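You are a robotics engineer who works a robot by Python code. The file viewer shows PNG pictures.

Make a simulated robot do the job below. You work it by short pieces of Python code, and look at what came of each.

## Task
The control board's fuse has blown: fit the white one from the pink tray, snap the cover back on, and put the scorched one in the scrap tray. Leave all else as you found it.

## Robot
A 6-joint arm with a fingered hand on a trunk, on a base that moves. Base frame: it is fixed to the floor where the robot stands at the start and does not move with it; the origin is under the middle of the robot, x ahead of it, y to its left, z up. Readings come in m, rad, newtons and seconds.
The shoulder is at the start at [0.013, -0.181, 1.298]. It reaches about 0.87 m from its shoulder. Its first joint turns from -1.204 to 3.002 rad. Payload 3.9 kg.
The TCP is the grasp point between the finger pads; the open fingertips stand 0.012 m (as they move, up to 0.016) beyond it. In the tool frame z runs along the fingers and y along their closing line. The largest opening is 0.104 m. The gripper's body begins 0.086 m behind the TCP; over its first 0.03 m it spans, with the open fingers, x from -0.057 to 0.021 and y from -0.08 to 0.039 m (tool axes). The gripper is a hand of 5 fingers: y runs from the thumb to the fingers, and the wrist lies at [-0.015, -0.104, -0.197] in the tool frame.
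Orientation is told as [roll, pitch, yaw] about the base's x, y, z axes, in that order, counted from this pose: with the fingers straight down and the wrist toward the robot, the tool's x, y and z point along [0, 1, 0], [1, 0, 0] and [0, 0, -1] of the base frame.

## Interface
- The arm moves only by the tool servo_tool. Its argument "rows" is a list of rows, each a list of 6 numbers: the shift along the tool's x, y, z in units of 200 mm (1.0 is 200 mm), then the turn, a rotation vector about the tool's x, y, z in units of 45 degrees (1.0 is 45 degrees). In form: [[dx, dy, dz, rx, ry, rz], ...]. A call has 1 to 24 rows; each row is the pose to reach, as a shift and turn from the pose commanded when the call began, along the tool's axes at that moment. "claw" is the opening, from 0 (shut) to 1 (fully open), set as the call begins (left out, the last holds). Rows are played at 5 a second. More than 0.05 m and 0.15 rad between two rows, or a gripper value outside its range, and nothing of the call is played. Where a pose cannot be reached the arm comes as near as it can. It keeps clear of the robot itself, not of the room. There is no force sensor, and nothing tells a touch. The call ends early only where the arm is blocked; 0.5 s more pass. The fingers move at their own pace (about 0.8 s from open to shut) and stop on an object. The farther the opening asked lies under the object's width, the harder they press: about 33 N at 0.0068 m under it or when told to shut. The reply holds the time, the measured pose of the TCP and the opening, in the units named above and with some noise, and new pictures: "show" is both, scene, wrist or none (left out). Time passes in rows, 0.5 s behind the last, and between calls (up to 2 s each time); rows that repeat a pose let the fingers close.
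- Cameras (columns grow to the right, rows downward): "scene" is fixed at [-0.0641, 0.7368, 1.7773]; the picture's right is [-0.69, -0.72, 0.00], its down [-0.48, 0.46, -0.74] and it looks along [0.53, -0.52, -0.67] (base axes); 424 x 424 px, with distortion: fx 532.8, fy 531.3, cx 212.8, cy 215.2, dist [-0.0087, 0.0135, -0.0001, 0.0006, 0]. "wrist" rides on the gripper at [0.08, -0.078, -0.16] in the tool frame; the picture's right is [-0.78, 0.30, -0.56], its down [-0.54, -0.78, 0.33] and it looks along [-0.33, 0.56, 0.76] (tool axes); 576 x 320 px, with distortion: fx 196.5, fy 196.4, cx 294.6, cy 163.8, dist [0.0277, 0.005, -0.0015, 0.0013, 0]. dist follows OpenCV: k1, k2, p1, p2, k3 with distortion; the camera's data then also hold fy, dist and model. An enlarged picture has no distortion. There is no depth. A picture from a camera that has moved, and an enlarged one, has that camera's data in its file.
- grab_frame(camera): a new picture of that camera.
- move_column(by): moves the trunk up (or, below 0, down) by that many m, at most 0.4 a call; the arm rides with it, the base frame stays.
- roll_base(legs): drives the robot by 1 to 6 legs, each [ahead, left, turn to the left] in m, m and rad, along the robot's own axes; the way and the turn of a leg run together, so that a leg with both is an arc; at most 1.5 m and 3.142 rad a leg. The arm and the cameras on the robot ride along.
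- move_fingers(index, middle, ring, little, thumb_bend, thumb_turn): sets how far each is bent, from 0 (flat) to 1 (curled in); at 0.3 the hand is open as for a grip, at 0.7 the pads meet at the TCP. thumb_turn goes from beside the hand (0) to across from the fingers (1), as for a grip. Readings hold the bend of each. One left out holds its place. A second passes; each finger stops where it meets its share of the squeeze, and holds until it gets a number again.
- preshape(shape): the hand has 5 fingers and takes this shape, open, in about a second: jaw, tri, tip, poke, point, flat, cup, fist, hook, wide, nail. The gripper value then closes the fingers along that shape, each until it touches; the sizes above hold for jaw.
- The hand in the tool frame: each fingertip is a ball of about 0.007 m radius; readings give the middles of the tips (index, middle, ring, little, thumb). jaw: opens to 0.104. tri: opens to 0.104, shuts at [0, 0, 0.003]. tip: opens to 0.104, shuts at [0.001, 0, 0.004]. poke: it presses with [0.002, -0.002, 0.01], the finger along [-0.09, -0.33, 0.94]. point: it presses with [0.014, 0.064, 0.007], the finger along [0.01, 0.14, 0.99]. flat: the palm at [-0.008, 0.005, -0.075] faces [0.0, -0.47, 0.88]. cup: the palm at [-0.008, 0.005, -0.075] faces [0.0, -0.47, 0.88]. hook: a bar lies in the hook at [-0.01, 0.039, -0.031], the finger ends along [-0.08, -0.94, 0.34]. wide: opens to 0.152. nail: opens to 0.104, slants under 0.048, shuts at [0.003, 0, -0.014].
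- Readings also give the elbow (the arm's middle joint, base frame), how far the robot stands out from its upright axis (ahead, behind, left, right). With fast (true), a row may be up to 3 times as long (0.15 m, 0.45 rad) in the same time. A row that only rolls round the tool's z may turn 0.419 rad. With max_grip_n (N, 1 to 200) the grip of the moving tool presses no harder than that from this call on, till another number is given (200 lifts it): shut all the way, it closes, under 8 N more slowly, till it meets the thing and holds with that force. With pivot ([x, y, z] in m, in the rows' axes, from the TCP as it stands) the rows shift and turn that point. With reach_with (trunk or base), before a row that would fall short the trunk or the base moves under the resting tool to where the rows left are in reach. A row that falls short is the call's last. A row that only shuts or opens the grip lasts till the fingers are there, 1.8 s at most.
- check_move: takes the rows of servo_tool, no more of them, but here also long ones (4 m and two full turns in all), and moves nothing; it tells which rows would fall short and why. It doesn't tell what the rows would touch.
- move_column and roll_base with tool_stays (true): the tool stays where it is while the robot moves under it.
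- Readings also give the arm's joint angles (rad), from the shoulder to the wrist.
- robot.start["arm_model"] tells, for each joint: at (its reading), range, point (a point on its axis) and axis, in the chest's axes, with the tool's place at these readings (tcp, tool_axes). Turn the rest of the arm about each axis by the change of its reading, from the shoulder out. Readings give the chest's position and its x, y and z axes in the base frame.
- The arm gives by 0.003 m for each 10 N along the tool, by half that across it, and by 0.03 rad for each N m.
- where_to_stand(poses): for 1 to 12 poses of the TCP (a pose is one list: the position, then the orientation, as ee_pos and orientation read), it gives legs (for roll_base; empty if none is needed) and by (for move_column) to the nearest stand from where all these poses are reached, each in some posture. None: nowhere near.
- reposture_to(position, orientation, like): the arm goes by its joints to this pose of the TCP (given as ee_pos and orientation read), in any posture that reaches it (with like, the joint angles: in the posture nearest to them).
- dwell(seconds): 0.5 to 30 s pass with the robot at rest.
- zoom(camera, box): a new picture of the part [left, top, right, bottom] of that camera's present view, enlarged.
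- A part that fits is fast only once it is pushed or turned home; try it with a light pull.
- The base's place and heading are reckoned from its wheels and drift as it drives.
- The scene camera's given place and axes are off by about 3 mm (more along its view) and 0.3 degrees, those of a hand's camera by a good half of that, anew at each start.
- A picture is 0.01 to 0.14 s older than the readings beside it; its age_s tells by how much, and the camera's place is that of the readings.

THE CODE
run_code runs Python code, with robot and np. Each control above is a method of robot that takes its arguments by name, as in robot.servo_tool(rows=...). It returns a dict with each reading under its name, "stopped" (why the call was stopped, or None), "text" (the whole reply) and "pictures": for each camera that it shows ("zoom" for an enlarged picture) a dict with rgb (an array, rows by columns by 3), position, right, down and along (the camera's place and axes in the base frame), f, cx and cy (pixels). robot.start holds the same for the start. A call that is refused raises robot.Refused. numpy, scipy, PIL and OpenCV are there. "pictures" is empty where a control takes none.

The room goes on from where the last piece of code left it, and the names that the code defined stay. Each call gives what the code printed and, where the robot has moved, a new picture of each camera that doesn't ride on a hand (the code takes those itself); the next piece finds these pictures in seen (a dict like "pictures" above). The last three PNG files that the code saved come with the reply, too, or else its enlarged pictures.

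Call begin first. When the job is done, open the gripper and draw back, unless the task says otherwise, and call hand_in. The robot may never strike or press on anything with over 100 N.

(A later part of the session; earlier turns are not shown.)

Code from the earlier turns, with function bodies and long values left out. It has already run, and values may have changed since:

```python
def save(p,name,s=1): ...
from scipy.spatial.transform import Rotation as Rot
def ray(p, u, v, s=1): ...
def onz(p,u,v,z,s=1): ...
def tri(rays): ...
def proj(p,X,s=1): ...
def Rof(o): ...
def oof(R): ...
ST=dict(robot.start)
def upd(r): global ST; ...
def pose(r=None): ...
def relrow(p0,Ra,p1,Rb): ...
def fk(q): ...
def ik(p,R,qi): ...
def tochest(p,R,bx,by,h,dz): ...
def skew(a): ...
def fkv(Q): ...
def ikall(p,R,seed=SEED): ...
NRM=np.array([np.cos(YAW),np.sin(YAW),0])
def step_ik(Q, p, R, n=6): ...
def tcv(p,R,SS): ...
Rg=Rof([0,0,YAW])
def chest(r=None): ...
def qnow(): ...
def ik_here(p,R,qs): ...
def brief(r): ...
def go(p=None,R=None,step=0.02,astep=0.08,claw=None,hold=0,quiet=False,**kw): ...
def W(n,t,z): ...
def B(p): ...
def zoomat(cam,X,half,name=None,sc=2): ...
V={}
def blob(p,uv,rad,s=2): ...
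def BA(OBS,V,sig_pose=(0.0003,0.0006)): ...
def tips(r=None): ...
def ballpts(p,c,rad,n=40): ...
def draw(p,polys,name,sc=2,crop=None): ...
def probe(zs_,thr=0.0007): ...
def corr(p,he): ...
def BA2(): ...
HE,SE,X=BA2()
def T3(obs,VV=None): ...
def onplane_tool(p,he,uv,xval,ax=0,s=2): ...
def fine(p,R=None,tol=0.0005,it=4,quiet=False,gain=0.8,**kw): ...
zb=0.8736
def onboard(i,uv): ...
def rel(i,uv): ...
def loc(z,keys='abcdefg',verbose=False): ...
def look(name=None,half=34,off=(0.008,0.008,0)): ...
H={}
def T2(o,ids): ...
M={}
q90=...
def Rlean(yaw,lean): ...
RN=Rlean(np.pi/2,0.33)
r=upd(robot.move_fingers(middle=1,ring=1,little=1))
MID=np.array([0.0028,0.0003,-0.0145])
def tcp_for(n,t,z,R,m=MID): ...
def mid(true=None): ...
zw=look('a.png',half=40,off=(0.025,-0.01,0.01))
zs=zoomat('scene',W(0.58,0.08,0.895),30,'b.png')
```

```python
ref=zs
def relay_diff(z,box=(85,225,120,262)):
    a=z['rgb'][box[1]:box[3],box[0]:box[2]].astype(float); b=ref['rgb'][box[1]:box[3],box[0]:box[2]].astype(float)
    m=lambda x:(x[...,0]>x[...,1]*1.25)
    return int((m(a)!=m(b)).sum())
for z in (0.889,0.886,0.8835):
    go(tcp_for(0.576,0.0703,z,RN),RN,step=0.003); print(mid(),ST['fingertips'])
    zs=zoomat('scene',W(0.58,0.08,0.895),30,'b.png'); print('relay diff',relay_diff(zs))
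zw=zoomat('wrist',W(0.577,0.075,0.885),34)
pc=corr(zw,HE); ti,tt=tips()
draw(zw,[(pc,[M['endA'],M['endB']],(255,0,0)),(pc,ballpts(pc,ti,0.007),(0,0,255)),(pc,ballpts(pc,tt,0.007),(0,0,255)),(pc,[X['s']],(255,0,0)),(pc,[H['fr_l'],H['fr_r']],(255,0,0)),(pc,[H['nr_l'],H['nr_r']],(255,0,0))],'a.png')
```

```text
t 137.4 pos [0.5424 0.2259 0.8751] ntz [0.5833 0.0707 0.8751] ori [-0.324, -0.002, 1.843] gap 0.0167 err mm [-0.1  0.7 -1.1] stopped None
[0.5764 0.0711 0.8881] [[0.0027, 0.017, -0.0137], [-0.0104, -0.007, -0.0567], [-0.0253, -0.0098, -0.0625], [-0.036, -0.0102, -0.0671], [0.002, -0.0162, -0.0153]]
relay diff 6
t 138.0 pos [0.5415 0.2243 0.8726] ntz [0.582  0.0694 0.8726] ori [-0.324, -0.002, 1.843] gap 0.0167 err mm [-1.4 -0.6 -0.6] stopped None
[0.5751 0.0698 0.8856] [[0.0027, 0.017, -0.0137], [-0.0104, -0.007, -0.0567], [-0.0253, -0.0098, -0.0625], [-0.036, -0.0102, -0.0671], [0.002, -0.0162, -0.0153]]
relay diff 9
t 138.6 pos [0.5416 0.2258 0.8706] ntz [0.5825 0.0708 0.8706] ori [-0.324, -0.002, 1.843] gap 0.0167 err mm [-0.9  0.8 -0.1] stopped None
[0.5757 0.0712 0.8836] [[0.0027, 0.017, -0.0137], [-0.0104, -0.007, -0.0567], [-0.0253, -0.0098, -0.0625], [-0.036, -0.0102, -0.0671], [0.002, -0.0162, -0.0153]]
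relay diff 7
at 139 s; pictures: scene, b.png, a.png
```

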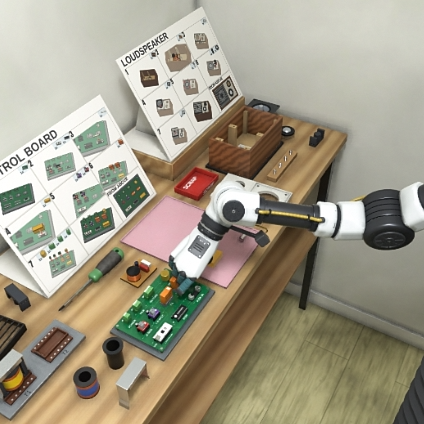

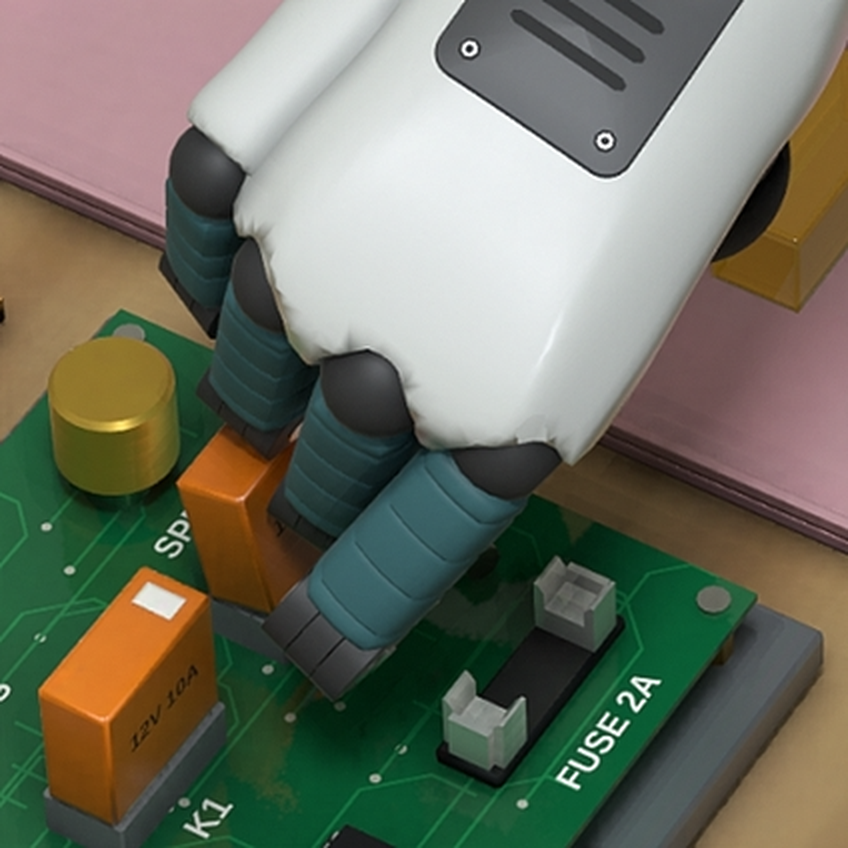

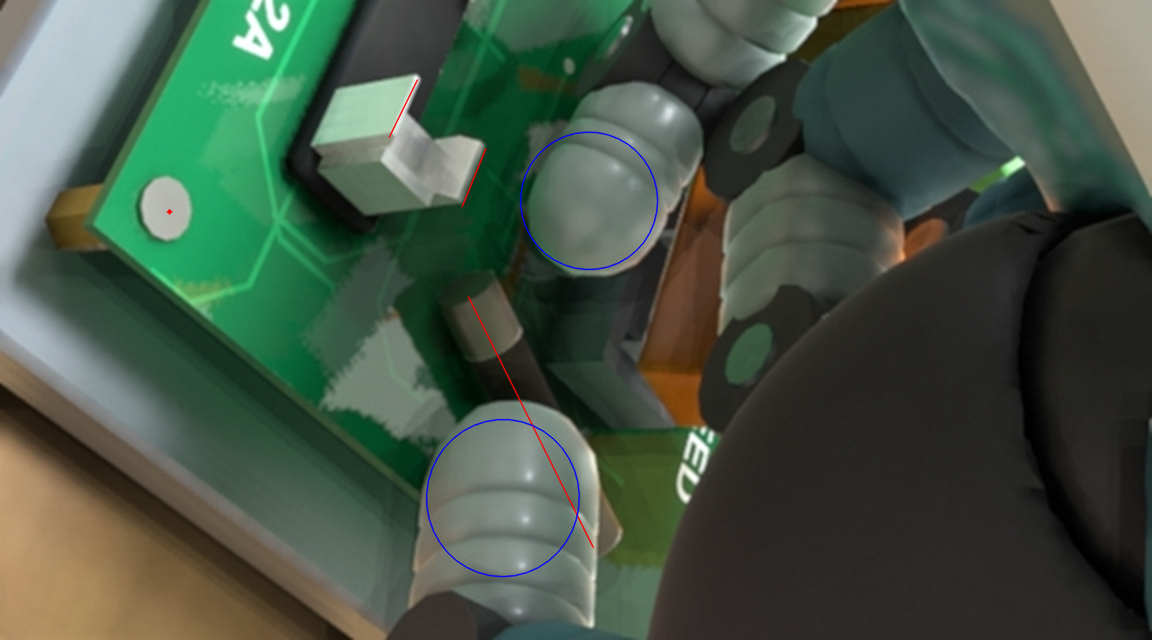

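```python
for z in (0.882,0.881,0.880):
    go(tcp_for(0.5775,0.0700,z,RN),RN,step=0.003); m=mid(); print(m,ST['fingertips'][0],ST['fingertips'][4])
    zs=zoomat('scene',W(0.58,0.08,0.895),30,'b.png'); print('relay diff',relay_diff(zs))
    if m[2]-z>0.0012: break
zw=zoomat('wrist',W(0.577,0.075,0.885),34,'a.png')
```

```text
t 139.2 pos [0.5441 0.2252 0.8702] ntz [0.5847 0.0696 0.8702] ori [-0.326, -0.002, 1.843] gap 0.0167 err mm [-0.1 -0.1  1. ] stopped None
[0.5779 0.07   0.8832] [0.0027, 0.017, -0.0137] [0.002, -0.0162, -0.0153]
relay diff 6
t 139.8 pos [0.5443 0.2254 0.8701] ntz [0.585  0.0697 0.8701] ori [-0.328, -0.003, 1.845] gap 0.0167 err mm [0.1 0.  1.9] stopped None
[0.5781 0.0701 0.8831] [0.0027, 0.017, -0.0137] [0.002, -0.0162, -0.0153]
relay diff 16
at 140 s; pictures: scene, b.png, a.png
```

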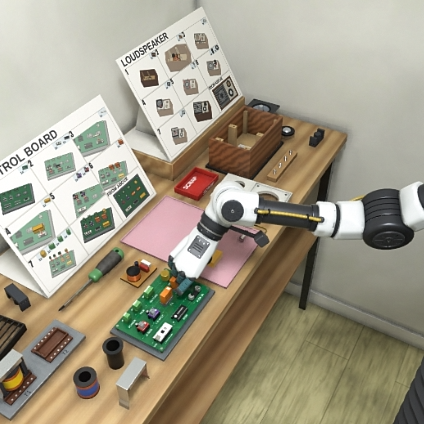

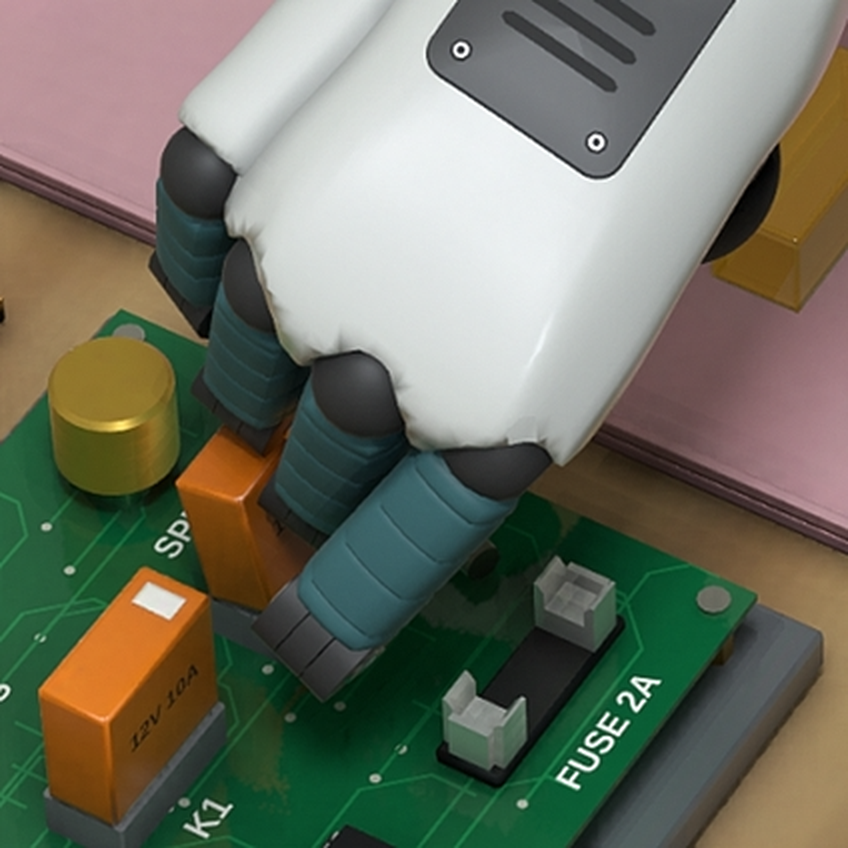

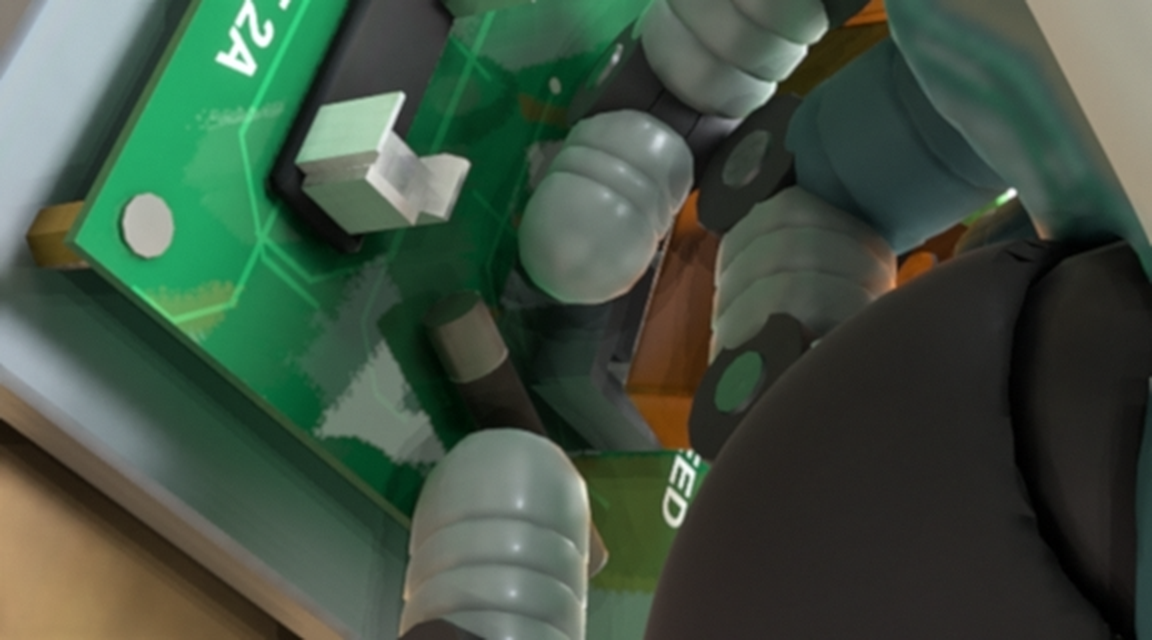

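```python
go(tcp_for(0.577,0.0700,0.8823,RN),RN,step=0.003); print(mid())
r=go(claw=0,max_grip_n=4,hold=8); print(mid(),r['fingertips'],r['shape'])
zs=zoomat('scene',W(0.58,0.08,0.895),30,'b.png'); print('relay diff',relay_diff(zs))
zw=zoomat('wrist',W(0.577,0.075,0.885),34,'a.png')
```

```text
t 140.6 pos [0.544  0.225  0.8702] ntz [0.5846 0.0694 0.8702] ori [-0.326, -0.002, 1.843] gap 0.0167 err mm [ 0.2 -0.3  0.7] stopped None
[0.5777 0.0698 0.8832]
t 143.1 pos [0.5436 0.2257 0.8692] ntz [0.5844 0.0702 0.8692] ori [-0.332, 0.001, 1.844] gap 0.0004 err mm [ 0.   0.5 -0.3] stopped None
[0.5774 0.0678 0.8814] [[0.0035, 0.0051, -0.013], [-0.0092, -0.003, -0.0553], [-0.0237, -0.006, -0.0618], [-0.0362, -0.0058, -0.0684], [0.0018, -0.01, -0.0147]] nail
relay diff 14
at 143 s; pictures: scene, b.png, a.png
```

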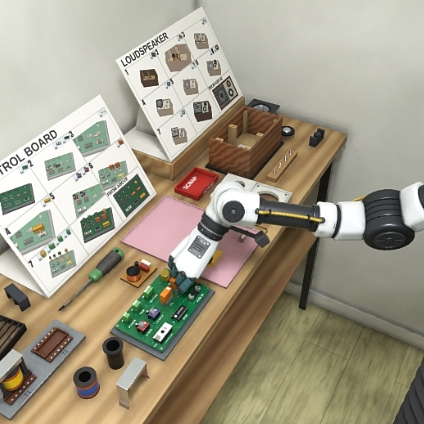

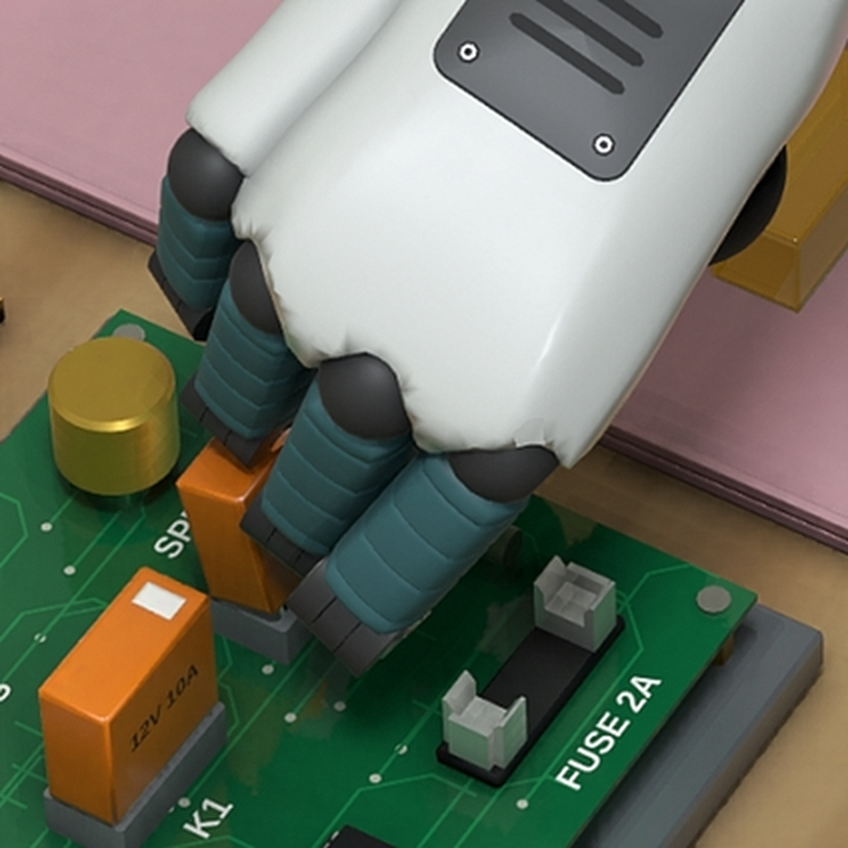

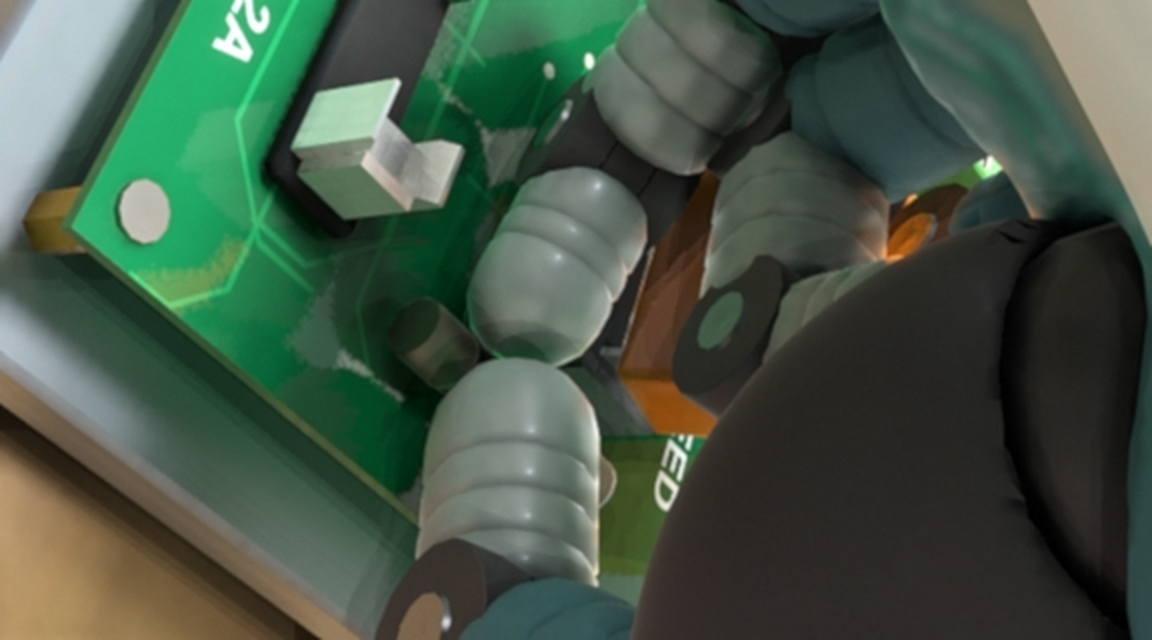

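```python
def tipd():
    f=np.array(ST['fingertips']); return np.round(f[0],4),np.round(f[4],4),round(float(np.linalg.norm(f[0]-f[4])),4)
go(tcp_for(0.576,0.0700,0.888,RN),RN,step=0.003); print(mid(),tipd())
zw=zoomat('wrist',W(0.577,0.075,0.885),34,'a.png')
r=upd(robot.dwell(seconds=2)); print(tipd())
zw=zoomat('wrist',W(0.577,0.075,0.885),34,'b.png')
```

```text
t 144.0 pos [0.5428 0.2243 0.8742] ntz [0.5832 0.0691 0.8742] ori [-0.331, 0.002, 1.843] gap 0.0002 err mm [-0.1 -0.6 -1. ] stopped None
[0.5745 0.0669 0.8869] (array([ 0.0058,  0.004 , -0.0145]), array([ 0.0025, -0.0085, -0.0151]), 0.0129)
(array([ 0.004 ,  0.0026, -0.014 ]), array([ 0.0025, -0.0077, -0.0155]), 0.0105)
at 146 s; pictures: scene, a.png, b.png
```

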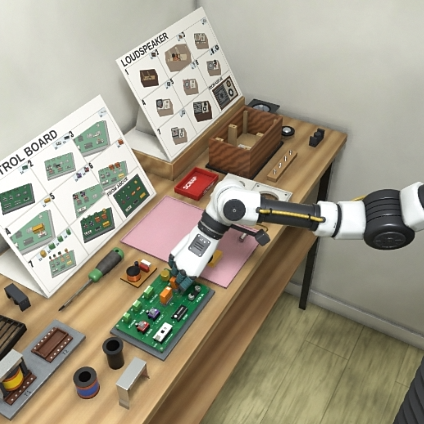

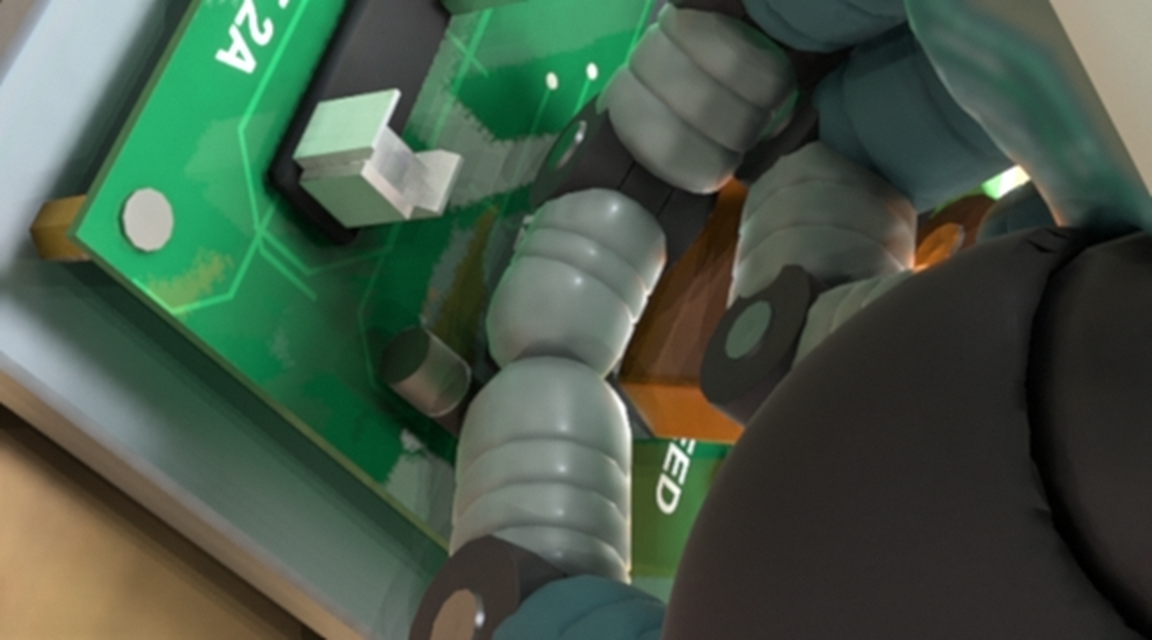

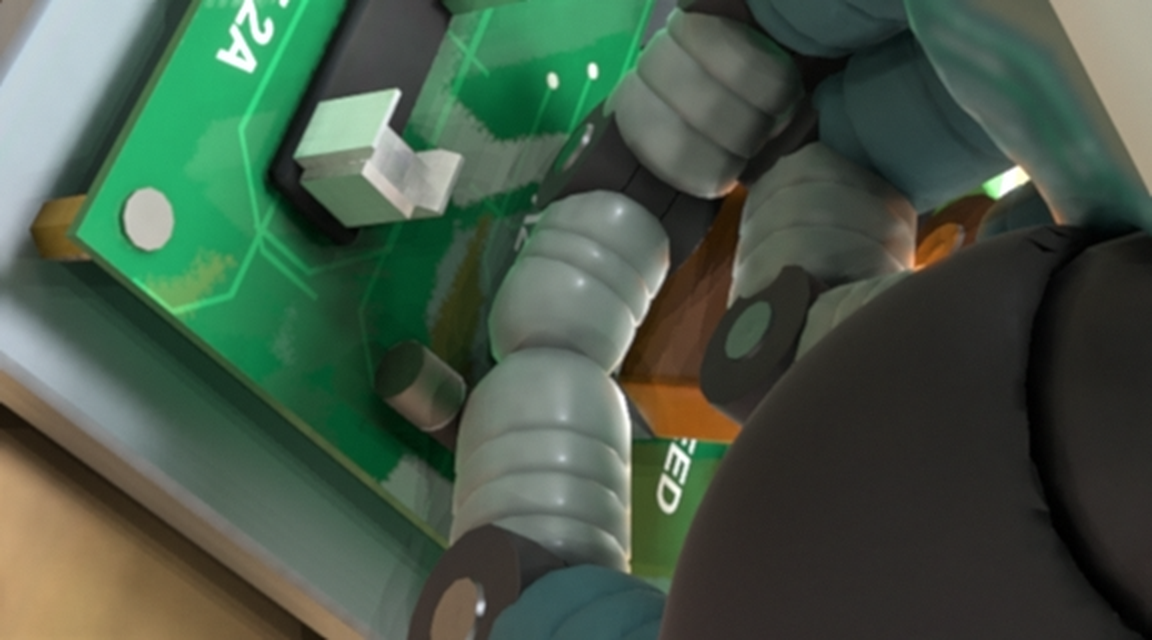

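```python
zw=zoomat('wrist',W(0.577,0.075,0.885),34,'a.png')
pc=corr(zw,HE)
print('screw',B(onz(pc,147,219,0.8747,2)),B(X['s']))
zs=zoomat('scene',W(0.58,0.08,0.895),30,'b.png')
```

```text
screw [0.5344 0.0578 0.8747] [0.536  0.0603 0.8747]
at 146 s; pictures: a.png, b.png
```

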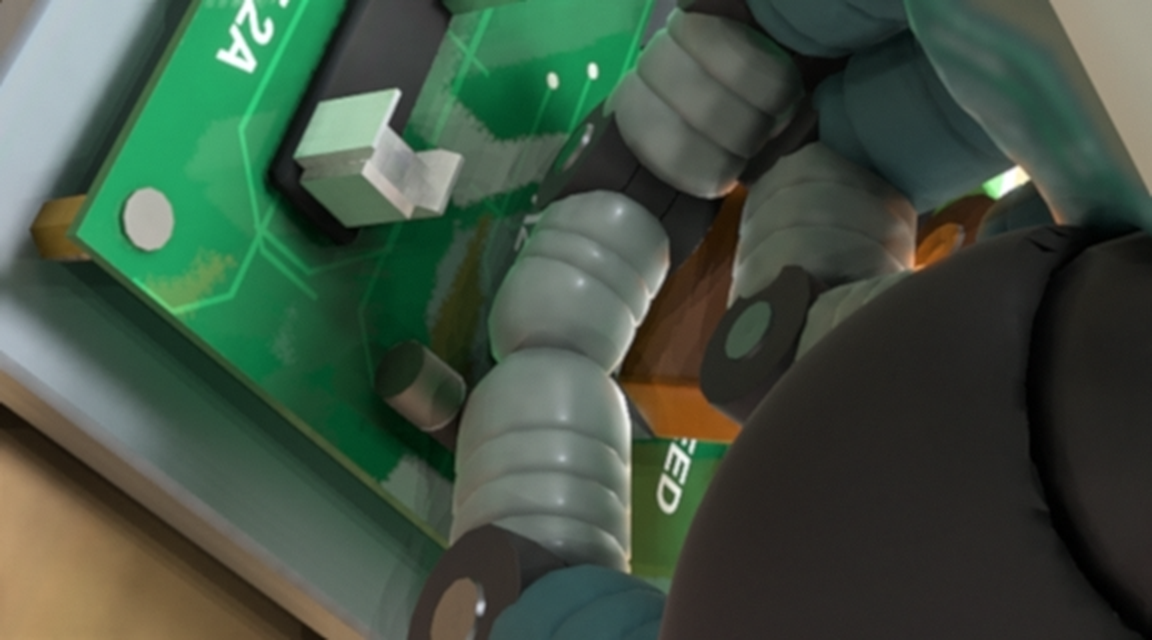

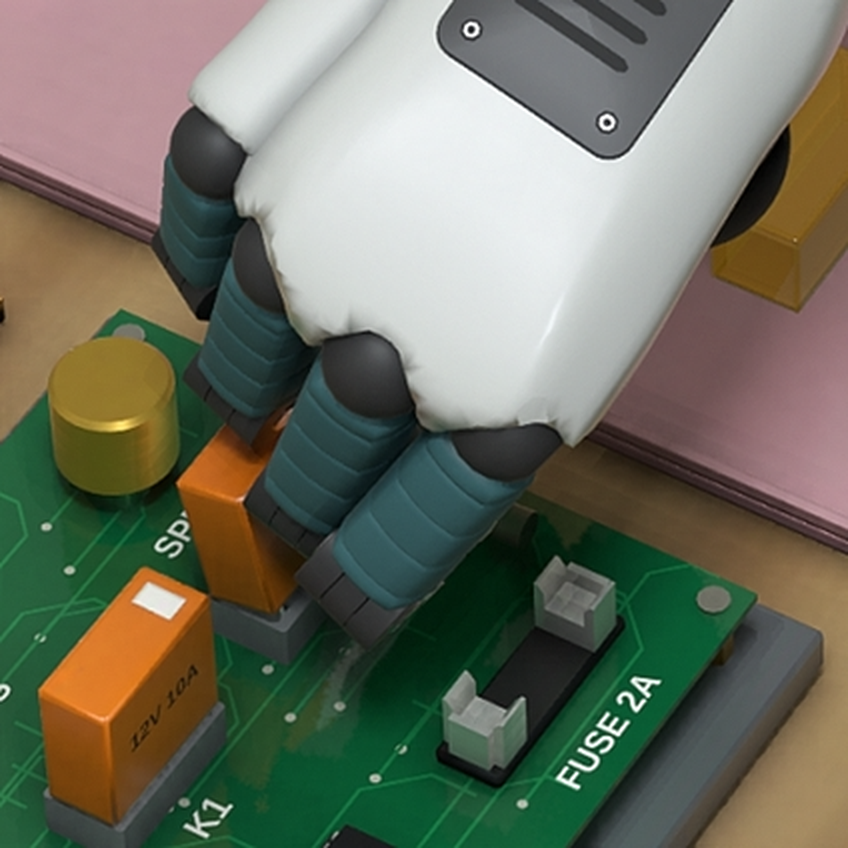

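```python
go(tcp_for(0.572,0.070,0.90,RN),RN,step=0.004)
go(tcp_for(0.565,0.070,0.96,RN),RN,step=0.012)
go(W(0.56,0.04,0.96),Rlean(0.6,0.1),step=0.02,astep=0.1)
go(W(0.56,0.0,0.95),Rg,step=0.02,astep=0.1,hold=2)
V[26]=look('v26.png',half=40,off=(0.02,-0.005,0))
# side view of the nails: tool x toward the scene camera
pc=np.array([0.52,0.12,1.0]); xd=np.array([-0.0641,0.7368,1.7773])-pc; xd/=np.linalg.norm(xd)
for f in (1.0,0.8,0.6):
    hd=np.array([xd[0],xd[1],0]);hd/=np.linalg.norm(hd); el=np.arcsin(xd[2])*f
    x_=hd*np.cos(el)+np.array([0,0,1])*np.sin(el); z_=hd*np.sin(el)-np.array([0,0,1])*np.cos(el); Rv=np.c_[x_,np.cross(z_,x_),z_]
    print(f,oof(Rv),ik_here(pc,Rv,qnow()))
```

```text
t 147.5 pos [0.5378 0.2227 0.8865] ntz [0.578  0.0689 0.8865] ori [-0.331, 0.002, 1.843] gap 0.0002 err mm [-1.4 -0.8 -0.7] stopped None
t 149.4 pos [0.5329 0.2213 0.9462] ntz [0.5729 0.0689 0.9462] ori [-0.331, 0.002, 1.843] gap 0.0002 err mm [ 0.6 -0.8 -1. ] stopped None
t 151.7 pos [0.529  0.1895 0.9603] ntz [0.5605 0.0393 0.9603] ori [-0.054, -0.085, 0.877] gap 0.0002 err mm [ 0.5 -0.7  0.3] stopped None
t 153.6 pos [0.5388 0.1505 0.9481] ntz [ 0.5594 -0.0009  0.9481] ori [0.004, 0.005, 0.272] gap 0.0002 err mm [-0.6 -0.9 -1.9] stopped None
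  dots abcde cost 9.0 true [0.5596 0.0007 0.9483] true-read mm [0.19 1.62 0.16] rot [1.5 0.3 0.1]
1.0 [0.7411 0.     0.7582] (array([ 0.192 ,  0.9118,  1.5725,  1.4863, -0.9943,  0.2693]), 3.232617663091919e-16, 0.9407636448357353, 0.08028474159260492, array([ 0.2913, -0.2482,  1.1292]))
0.8 [0.5928 0.     0.7582] (array([ 0.1921,  0.8839,  1.6584,  1.2743, -1.048 ,  0.3482]), 2.015766022393242e-16, 0.8548211494878963, 0.0834842563091605, array([ 0.2877, -0.2435,  1.1221]))
0.6 [0.4446 0.     0.7582] (array([ 0.2078,  0.8317,  1.7263,  1.0658, -1.1381,  0.3893]), 3.026716841199868e-16, 0.7869799348715261, 0.0867406302234548, array([ 0.2825, -0.2319,  1.1104]))
at 154 s; pictures: scene, v26.png
```

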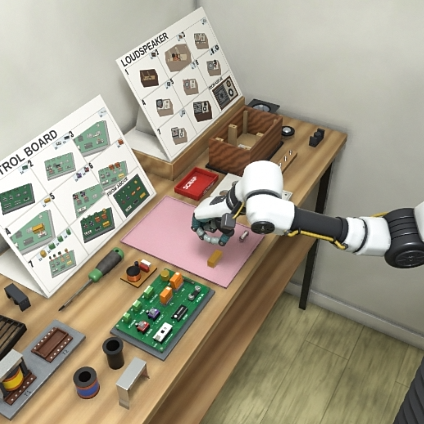

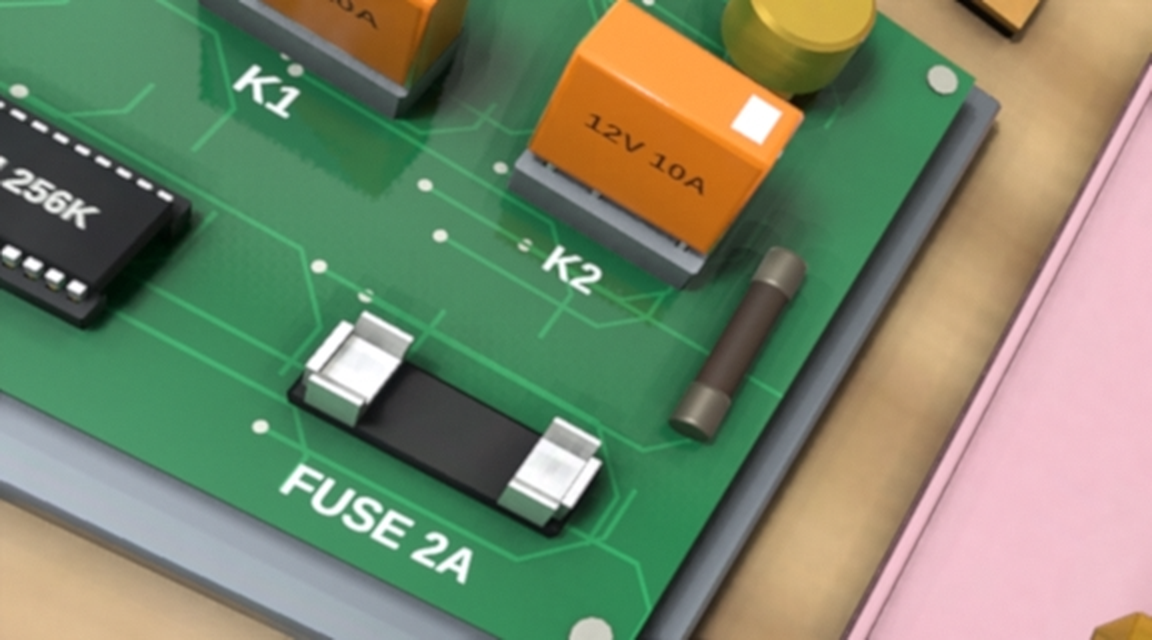

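```python
for nm,uv in dict(endA=(692,423),endB=(786,263)).items(): M[nm]=onz(V[26]['cam'],*uv,zb+0.0032,2); print(nm,B(M[nm]))
Rv=Rof([0.7411,0,0.7582])
go(W(0.55,0.0,1.0),Rg,step=0.02)
go(np.array([0.52,0.12,1.0]),Rv,step=0.02,astep=0.1,hold=2)
r=go(claw=0.06,hold=8); print(tipd())
def sideview(name):
    zs=zoomat('scene',np.array(ST['ee_pos'])+pose()[1]@np.array([0,0,-0.01]),14)
    p,R=pose(); zs['tcp']=(p,R); sc=corr(zs,SE); ti,tt=tips()
    draw(zs,[(sc,ballpts(sc,ti,0.007),(255,0,0)),(sc,ballpts(sc,tt,0.007),(255,0,0)),(sc,[p+R@np.array([0.003,y,0]) for y in (-0.02,0.02)],(0,0,255)),(sc,[p+R@np.array([0.003,0,z]) for z in (-0.02,0.01)],(0,0,255))],name)
    return zs
sv1=sideview('a.png')
r=upd(robot.preshape(shape='tip')); r=go(claw=0.06,hold=8); print(tipd())
sv2=sideview('b.png')
```

```text
endA [0.5684 0.0641 0.8768]
endB [0.5982 0.065  0.8768]
t 154.6 pos [0.5304 0.149  0.9995] ntz [ 0.5509 -0.0001  0.9995] ori [0.004, 0.003, 0.273] gap 0.0002 err mm [ 0.9 -0.1 -0.5] stopped None
t 157.6 pos [0.5212 0.1207 0.9989] ntz [ 0.5344 -0.0248  0.9989] ori [0.739, 0.002, 0.761] gap 0.0002 err mm [ 1.3  0.3 -1.1] stopped None
t 159.9 pos [0.521  0.1205 0.9986] ntz [ 0.5342 -0.025   0.9986] ori [0.74, 0.004, 0.762] gap 0.0066 err mm [ 1.1  0.2 -1.4] stopped None
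(array([ 0.0031,  0.0101, -0.0123]), array([ 0.0033, -0.0108, -0.0154]), 0.0211)
t 164.2 pos [0.521  0.1205 0.9985] ntz [ 0.5342 -0.025   0.9985] ori [0.74, 0.004, 0.762] gap 0.007 err mm [ 1.1  0.2 -1.5] stopped None
(array([0.0007, 0.011 , 0.004 ]), array([ 0.0002, -0.0108,  0.0031]), 0.0218)
at 164 s; pictures: scene, a.png, b.png
```

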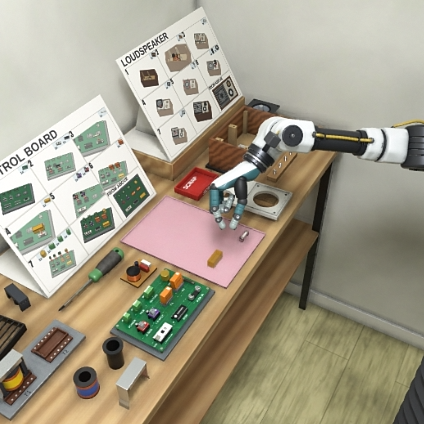

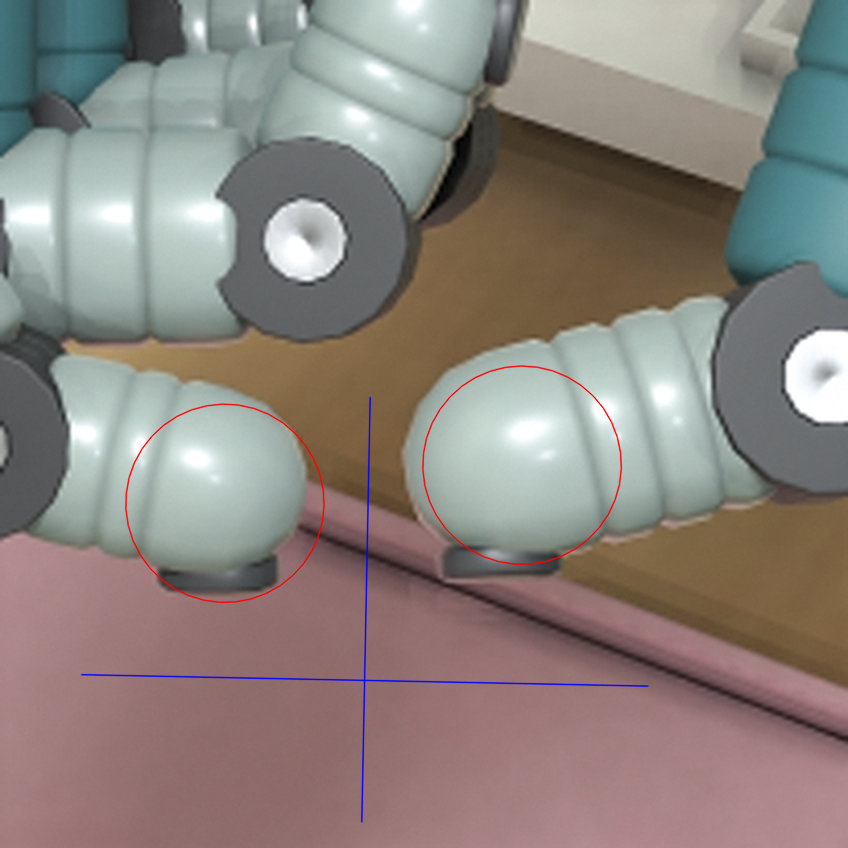

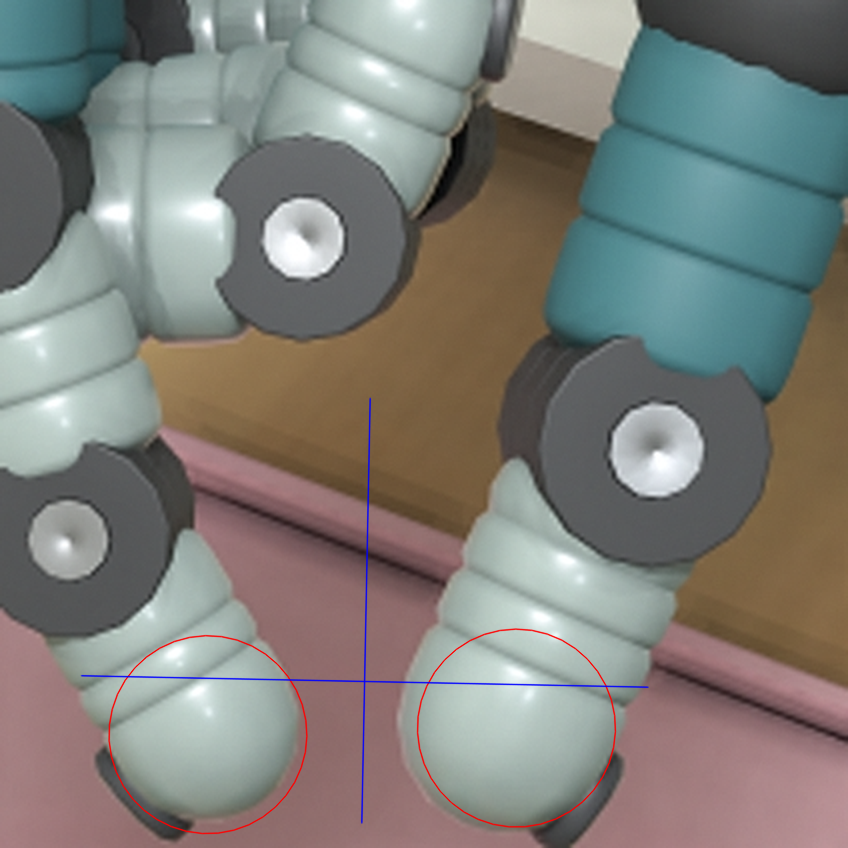

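```python
r=upd(robot.preshape(shape='nail')); r=go(claw=0.11,hold=8,max_grip_n=5); print(tipd())
RN=Rot.from_rotvec(0.05*NRM).as_matrix()@Rlean(np.pi/2,0.45)
go(W(0.55,0.03,0.98),Rlean(0.7,0.1),step=0.02,astep=0.1)
print(ik_here(tcp_for(0.5755,0.066,0.882,RN),RN,q90)[1:])
go(tcp_for(0.572,0.066,0.95,RN),RN,step=0.02,astep=0.1)
r=upd(robot.move_fingers(middle=1,ring=1,little=1)); print(r['fingertips'])
go(tcp_for(0.574,0.066,0.905,RN),RN,step=0.008)
ref=zoomat('scene',W(0.58,0.08,0.895),30)
for z in (0.895,0.889,0.886):
    go(tcp_for(0.575,0.066,z,RN),RN,step=0.003); print(mid(),tipd())
    zs=zoomat('scene',W(0.58,0.08,0.895),30,'b.png'); print('relay diff',relay_diff(zs))
zw=zoomat('wrist',W(0.577,0.07,0.885),34)
pc=corr(zw,HE); ti,tt=tips()
draw(zw,[(pc,[M['endA'],M['endB']],(255,0,0)),(pc,ballpts(pc,ti,0.007),(0,0,255)),(pc,ballpts(pc,tt,0.007),(0,0,255)),(pc,[X['s']],(255,0,0)),(pc,[H['fr_l'],H['fr_r']],(255,0,0)),(pc,[H['nr_l'],H['nr_r']],(255,0,0))],'a.png')
```

```text
t 168.7 pos [0.521  0.1205 0.9985] ntz [ 0.5342 -0.025   0.9985] ori [0.74, 0.004, 0.762] gap 0.0116 err mm [ 1.1  0.2 -1.5] stopped None
(array([ 0.0038,  0.0135, -0.0138]), array([ 0.0037, -0.0139, -0.0152]), 0.0274)
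t 171.1 pos [0.5229 0.1784 0.9803] ntz [0.5517 0.0303 0.9803] ori [-0.067, -0.078, 0.98] gap 0.0116 err mm [1.7 0.3 0.3] stopped None
(2.84692784625631e-16, 0.7496559964938259, 0.09777082313000071, array([ 0.2404, -0.0763,  1.0585]))
t 173.7 pos [0.5427 0.2222 0.9378] ntz [0.5826 0.0671 0.9378] ori [-0.449, -0.048, 1.846] gap 0.0116 err mm [ 1.8  0.8 -0.4] stopped None
[[0.0035, 0.0132, -0.0142], [-0.0097, -0.0039, -0.0531], [-0.0253, -0.0075, -0.0597], [-0.0365, -0.008, -0.065], [0.0037, -0.0139, -0.0152]]
t 176.7 pos [0.5438 0.2217 0.8924] ntz [0.5835 0.0663 0.8924] ori [-0.448, -0.051, 1.843] gap 0.0118 err mm [ 0.7 -0.  -0.8] stopped None
t 178.0 pos [0.5445 0.2227 0.8831] ntz [0.5844 0.0671 0.8831] ori [-0.45, -0.05, 1.843] gap 0.0118 err mm [ 0.6  0.8 -0.1] stopped None
[0.5748 0.0661 0.8947] (array([ 0.0035,  0.0132, -0.0142]), array([ 0.0037, -0.0139, -0.0152]), 0.0271)
relay diff 1
t 178.9 pos [0.5443 0.2222 0.8769] ntz [0.5841 0.0666 0.8769] ori [-0.45, -0.05, 1.843] gap 0.0118 err mm [ 0.3  0.3 -0.3] stopped None
[0.5745 0.0657 0.8885] (array([ 0.0035,  0.0132, -0.0142]), array([ 0.0037, -0.0139, -0.0152]), 0.0271)
relay diff 1
t 180.0 pos [0.5448 0.2219 0.8741] ntz [0.5845 0.0662 0.8741] ori [-0.448, -0.051, 1.845] gap 0.0118 err mm [ 0.7 -0.1 -0.1] stopped None
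[0.5749 0.0653 0.8858] (array([ 0.0035,  0.0132, -0.0142]), array([ 0.0037, -0.0139, -0.0152]), 0.0271)
relay diff 1
at 180 s; pictures: scene, b.png, a.png
```

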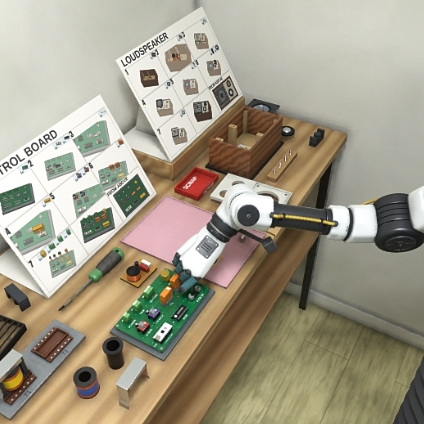

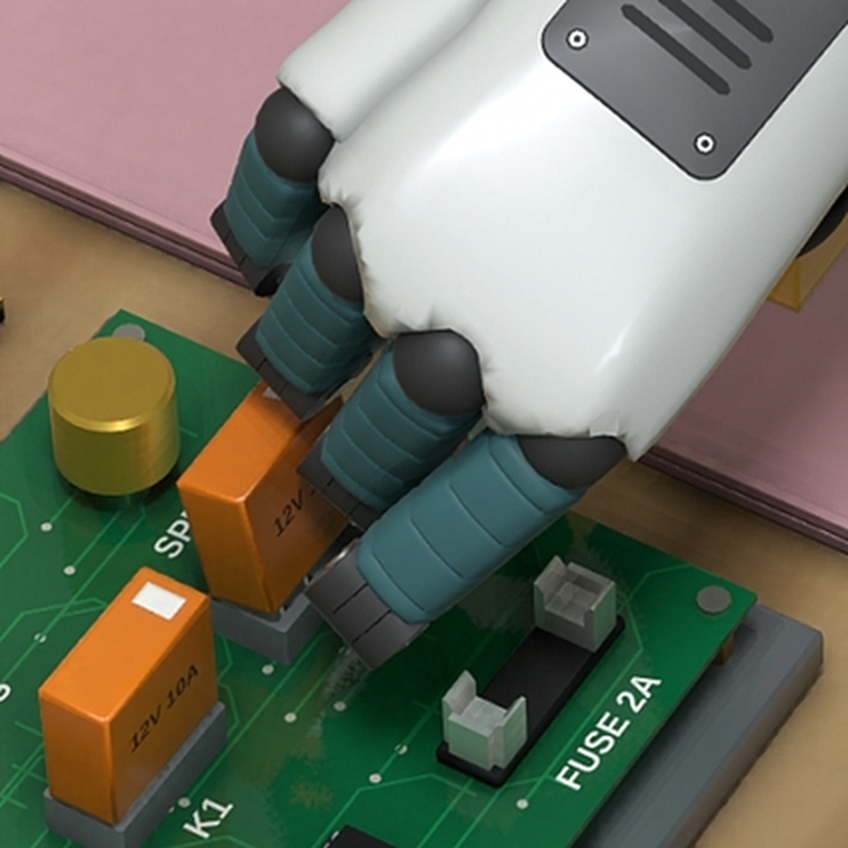

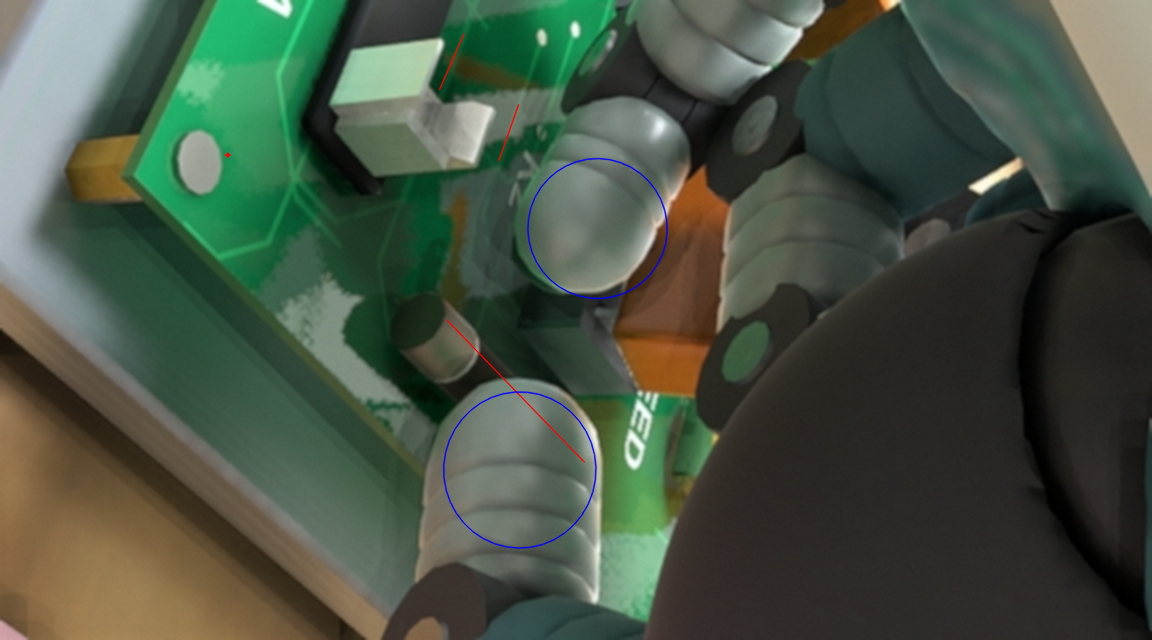

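```python
for z in (0.884,0.8825,0.881,0.8795,0.878,0.8765):
    go(tcp_for(0.575,0.066,z,RN),RN,step=0.003); m=mid(); print(m,tipd())
    zs=zoomat('scene',W(0.58,0.08,0.895),30,'b.png'); print('relay diff',relay_diff(zs))
    if m[2]-z>0.002: break
zw=zoomat('wrist',W(0.577,0.07,0.885),34)
pc=corr(zw,HE); ti,tt=tips()
draw(zw,[(pc,[M['endA'],M['endB']],(255,0,0)),(pc,ballpts(pc,ti,0.007),(0,0,255)),(pc,ballpts(pc,tt,0.007),(0,0,255)),(pc,[X['s']],(255,0,0)),(pc,[H['fr_l'],H['fr_r']],(255,0,0)),(pc,[H['nr_l'],H['nr_r']],(255,0,0))],'a.png')
```

```text
t 180.5 pos [0.5445 0.2223 0.8714] ntz [0.5843 0.0667 0.8714] ori [-0.45, -0.05, 1.846] gap 0.0118 err mm [ 0.5  0.4 -0.8] stopped None
[0.5747 0.0657 0.883 ] (array([ 0.0035,  0.0132, -0.0142]), array([ 0.0037, -0.0139, -0.0152]), 0.0271)
relay diff 2
t 181.0 pos [0.5439 0.2229 0.8707] ntz [0.5839 0.0674 0.8707] ori [-0.448, -0.049, 1.843] gap 0.0118 err mm [0.1 1.1 0. ] stopped None
[0.5743 0.0665 0.8824] (array([ 0.0035,  0.0132, -0.0142]), array([ 0.0037, -0.0139, -0.0152]), 0.0271)
relay diff 0
t 181.4 pos [0.5437 0.2209 0.8701] ntz [0.5832 0.0655 0.8701] ori [-0.449, -0.052, 1.844] gap 0.0118 err mm [-0.6 -0.7  0.9] stopped None
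[0.5736 0.0646 0.8817] (array([ 0.0035,  0.0132, -0.0142]), array([ 0.0037, -0.0139, -0.0152]), 0.0271)
relay diff 1
t 182.4 pos [0.5436 0.2207 0.8679] ntz [0.583  0.0654 0.8679] ori [-0.449, -0.052, 1.844] gap 0.0117 err mm [-0.8 -0.9  0.2] stopped None
[0.5739 0.0649 0.88  ] (array([ 0.0035,  0.0132, -0.0142]), array([ 0.0024, -0.013 , -0.0155]), 0.0263)
relay diff 5
t 182.7 pos [0.5437 0.2211 0.8678] ntz [0.5832 0.0657 0.8678] ori [-0.451, -0.052, 1.844] gap 0.0114 err mm [-0.6 -0.6  1.6] stopped None
[0.5741 0.0652 0.8799] (array([ 0.0035,  0.0132, -0.0142]), array([ 0.0024, -0.013 , -0.0155]), 0.0263)
relay diff 28
t 183.2 pos [0.5441 0.2228 0.8684] ntz [0.5841 0.0673 0.8684] ori [-0.455, -0.053, 1.844] gap 0.0112 err mm [0.3 1.  3.7] stopped None
[0.5749 0.0667 0.8804] (array([ 0.0035,  0.0132, -0.0142]), array([ 0.0024, -0.013 , -0.0155]), 0.0263)
relay diff 28
at 183 s; pictures: scene, b.png, a.png
```

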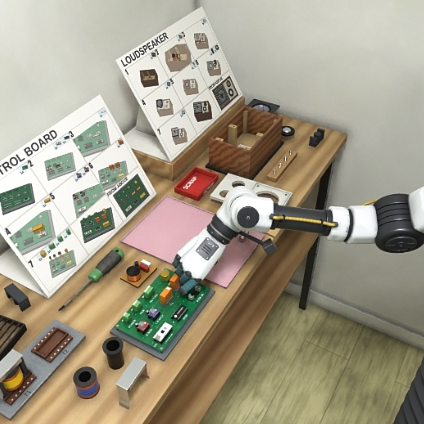

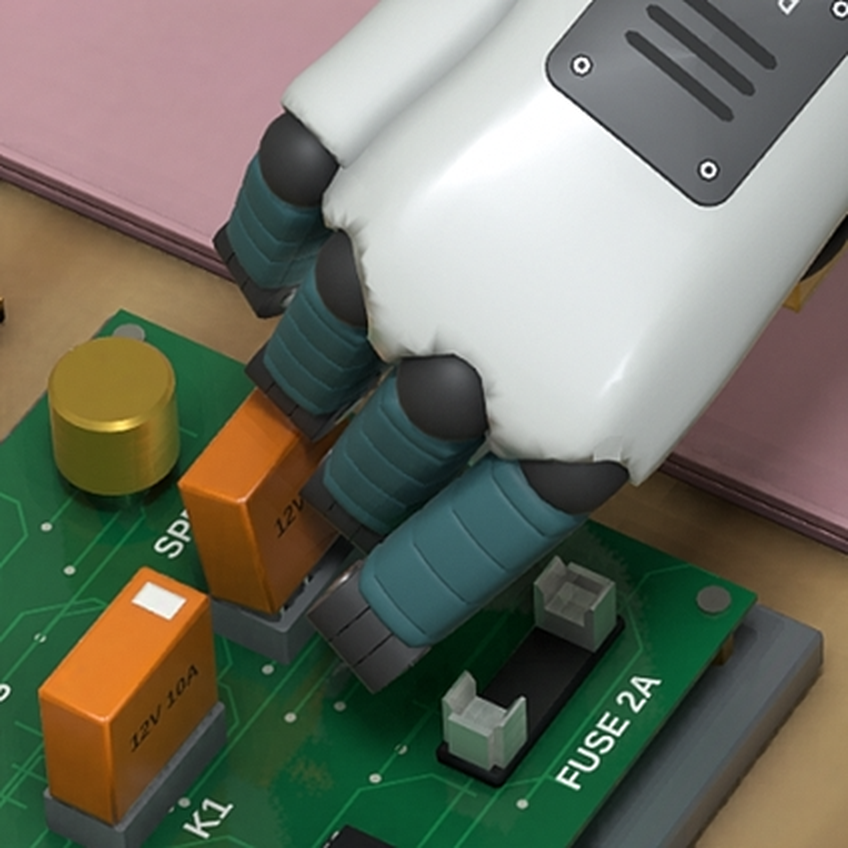

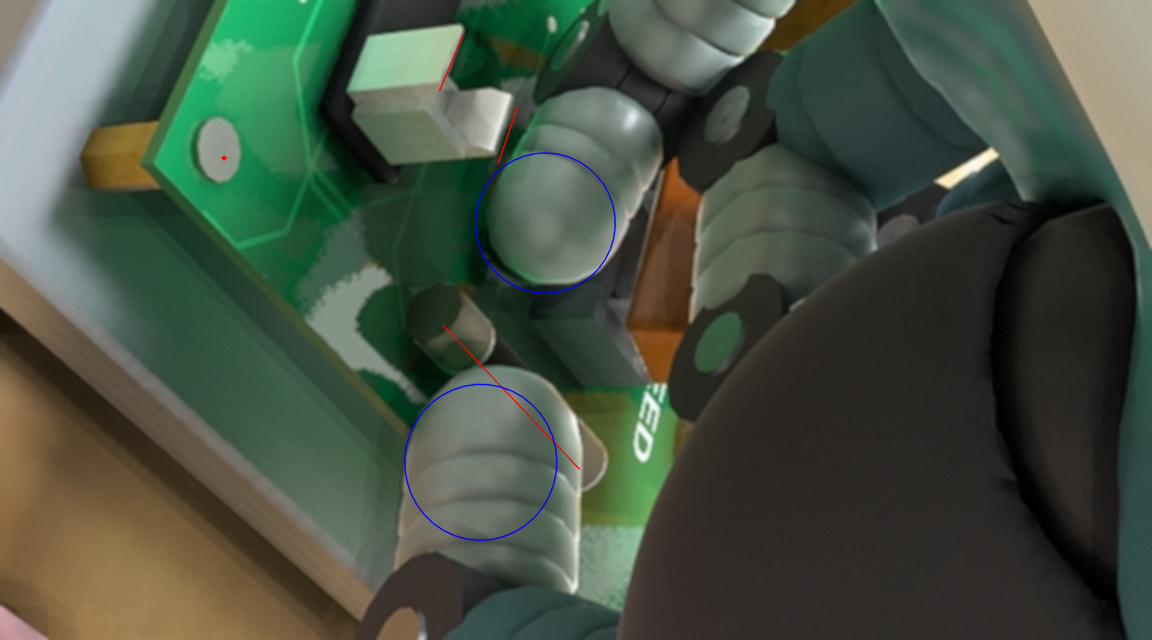

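```python
go(tcp_for(0.575,0.066,0.878,RN),RN,step=0.003)
r=go(claw=0,max_grip_n=5,hold=5); print(mid(),tipd())
zw=zoomat('wrist',W(0.577,0.07,0.885),34,'a.png')
go(tcp_for(0.574,0.0665,0.886,RN),RN,step=0.008); print(mid(),tipd())
zw=zoomat('wrist',W(0.577,0.07,0.885),34,'b.png')
```

```text
t 183.7 pos [0.5441 0.223  0.8684] ntz [0.5841 0.0675 0.8684] ori [-0.455, -0.053, 1.844] gap 0.0112 err mm [0.3 1.2 2.2] stopped None
t 185.5 pos [0.5445 0.2231 0.8685] ntz [0.5846 0.0674 0.8685] ori [-0.453, -0.053, 1.843] gap 0.0038 err mm [0.7 1.2 2.3] stopped None
[0.5752 0.0657 0.8809] (array([ 0.0038,  0.0079, -0.0139]), array([ 0.002 , -0.0102, -0.0167]), 0.0184)
t 187.2 pos [0.5426 0.2219 0.8741] ntz [0.5824 0.0668 0.8741] ori [-0.449, -0.05, 1.844] gap 0.0 err mm [-0.4  0.  -0.1] stopped None
[0.5729 0.0636 0.886 ] (array([ 0.0041,  0.004 , -0.0137]), array([ 0.0025, -0.0092, -0.0163]), 0.0135)
at 187 s; pictures: scene, a.png, b.png
```

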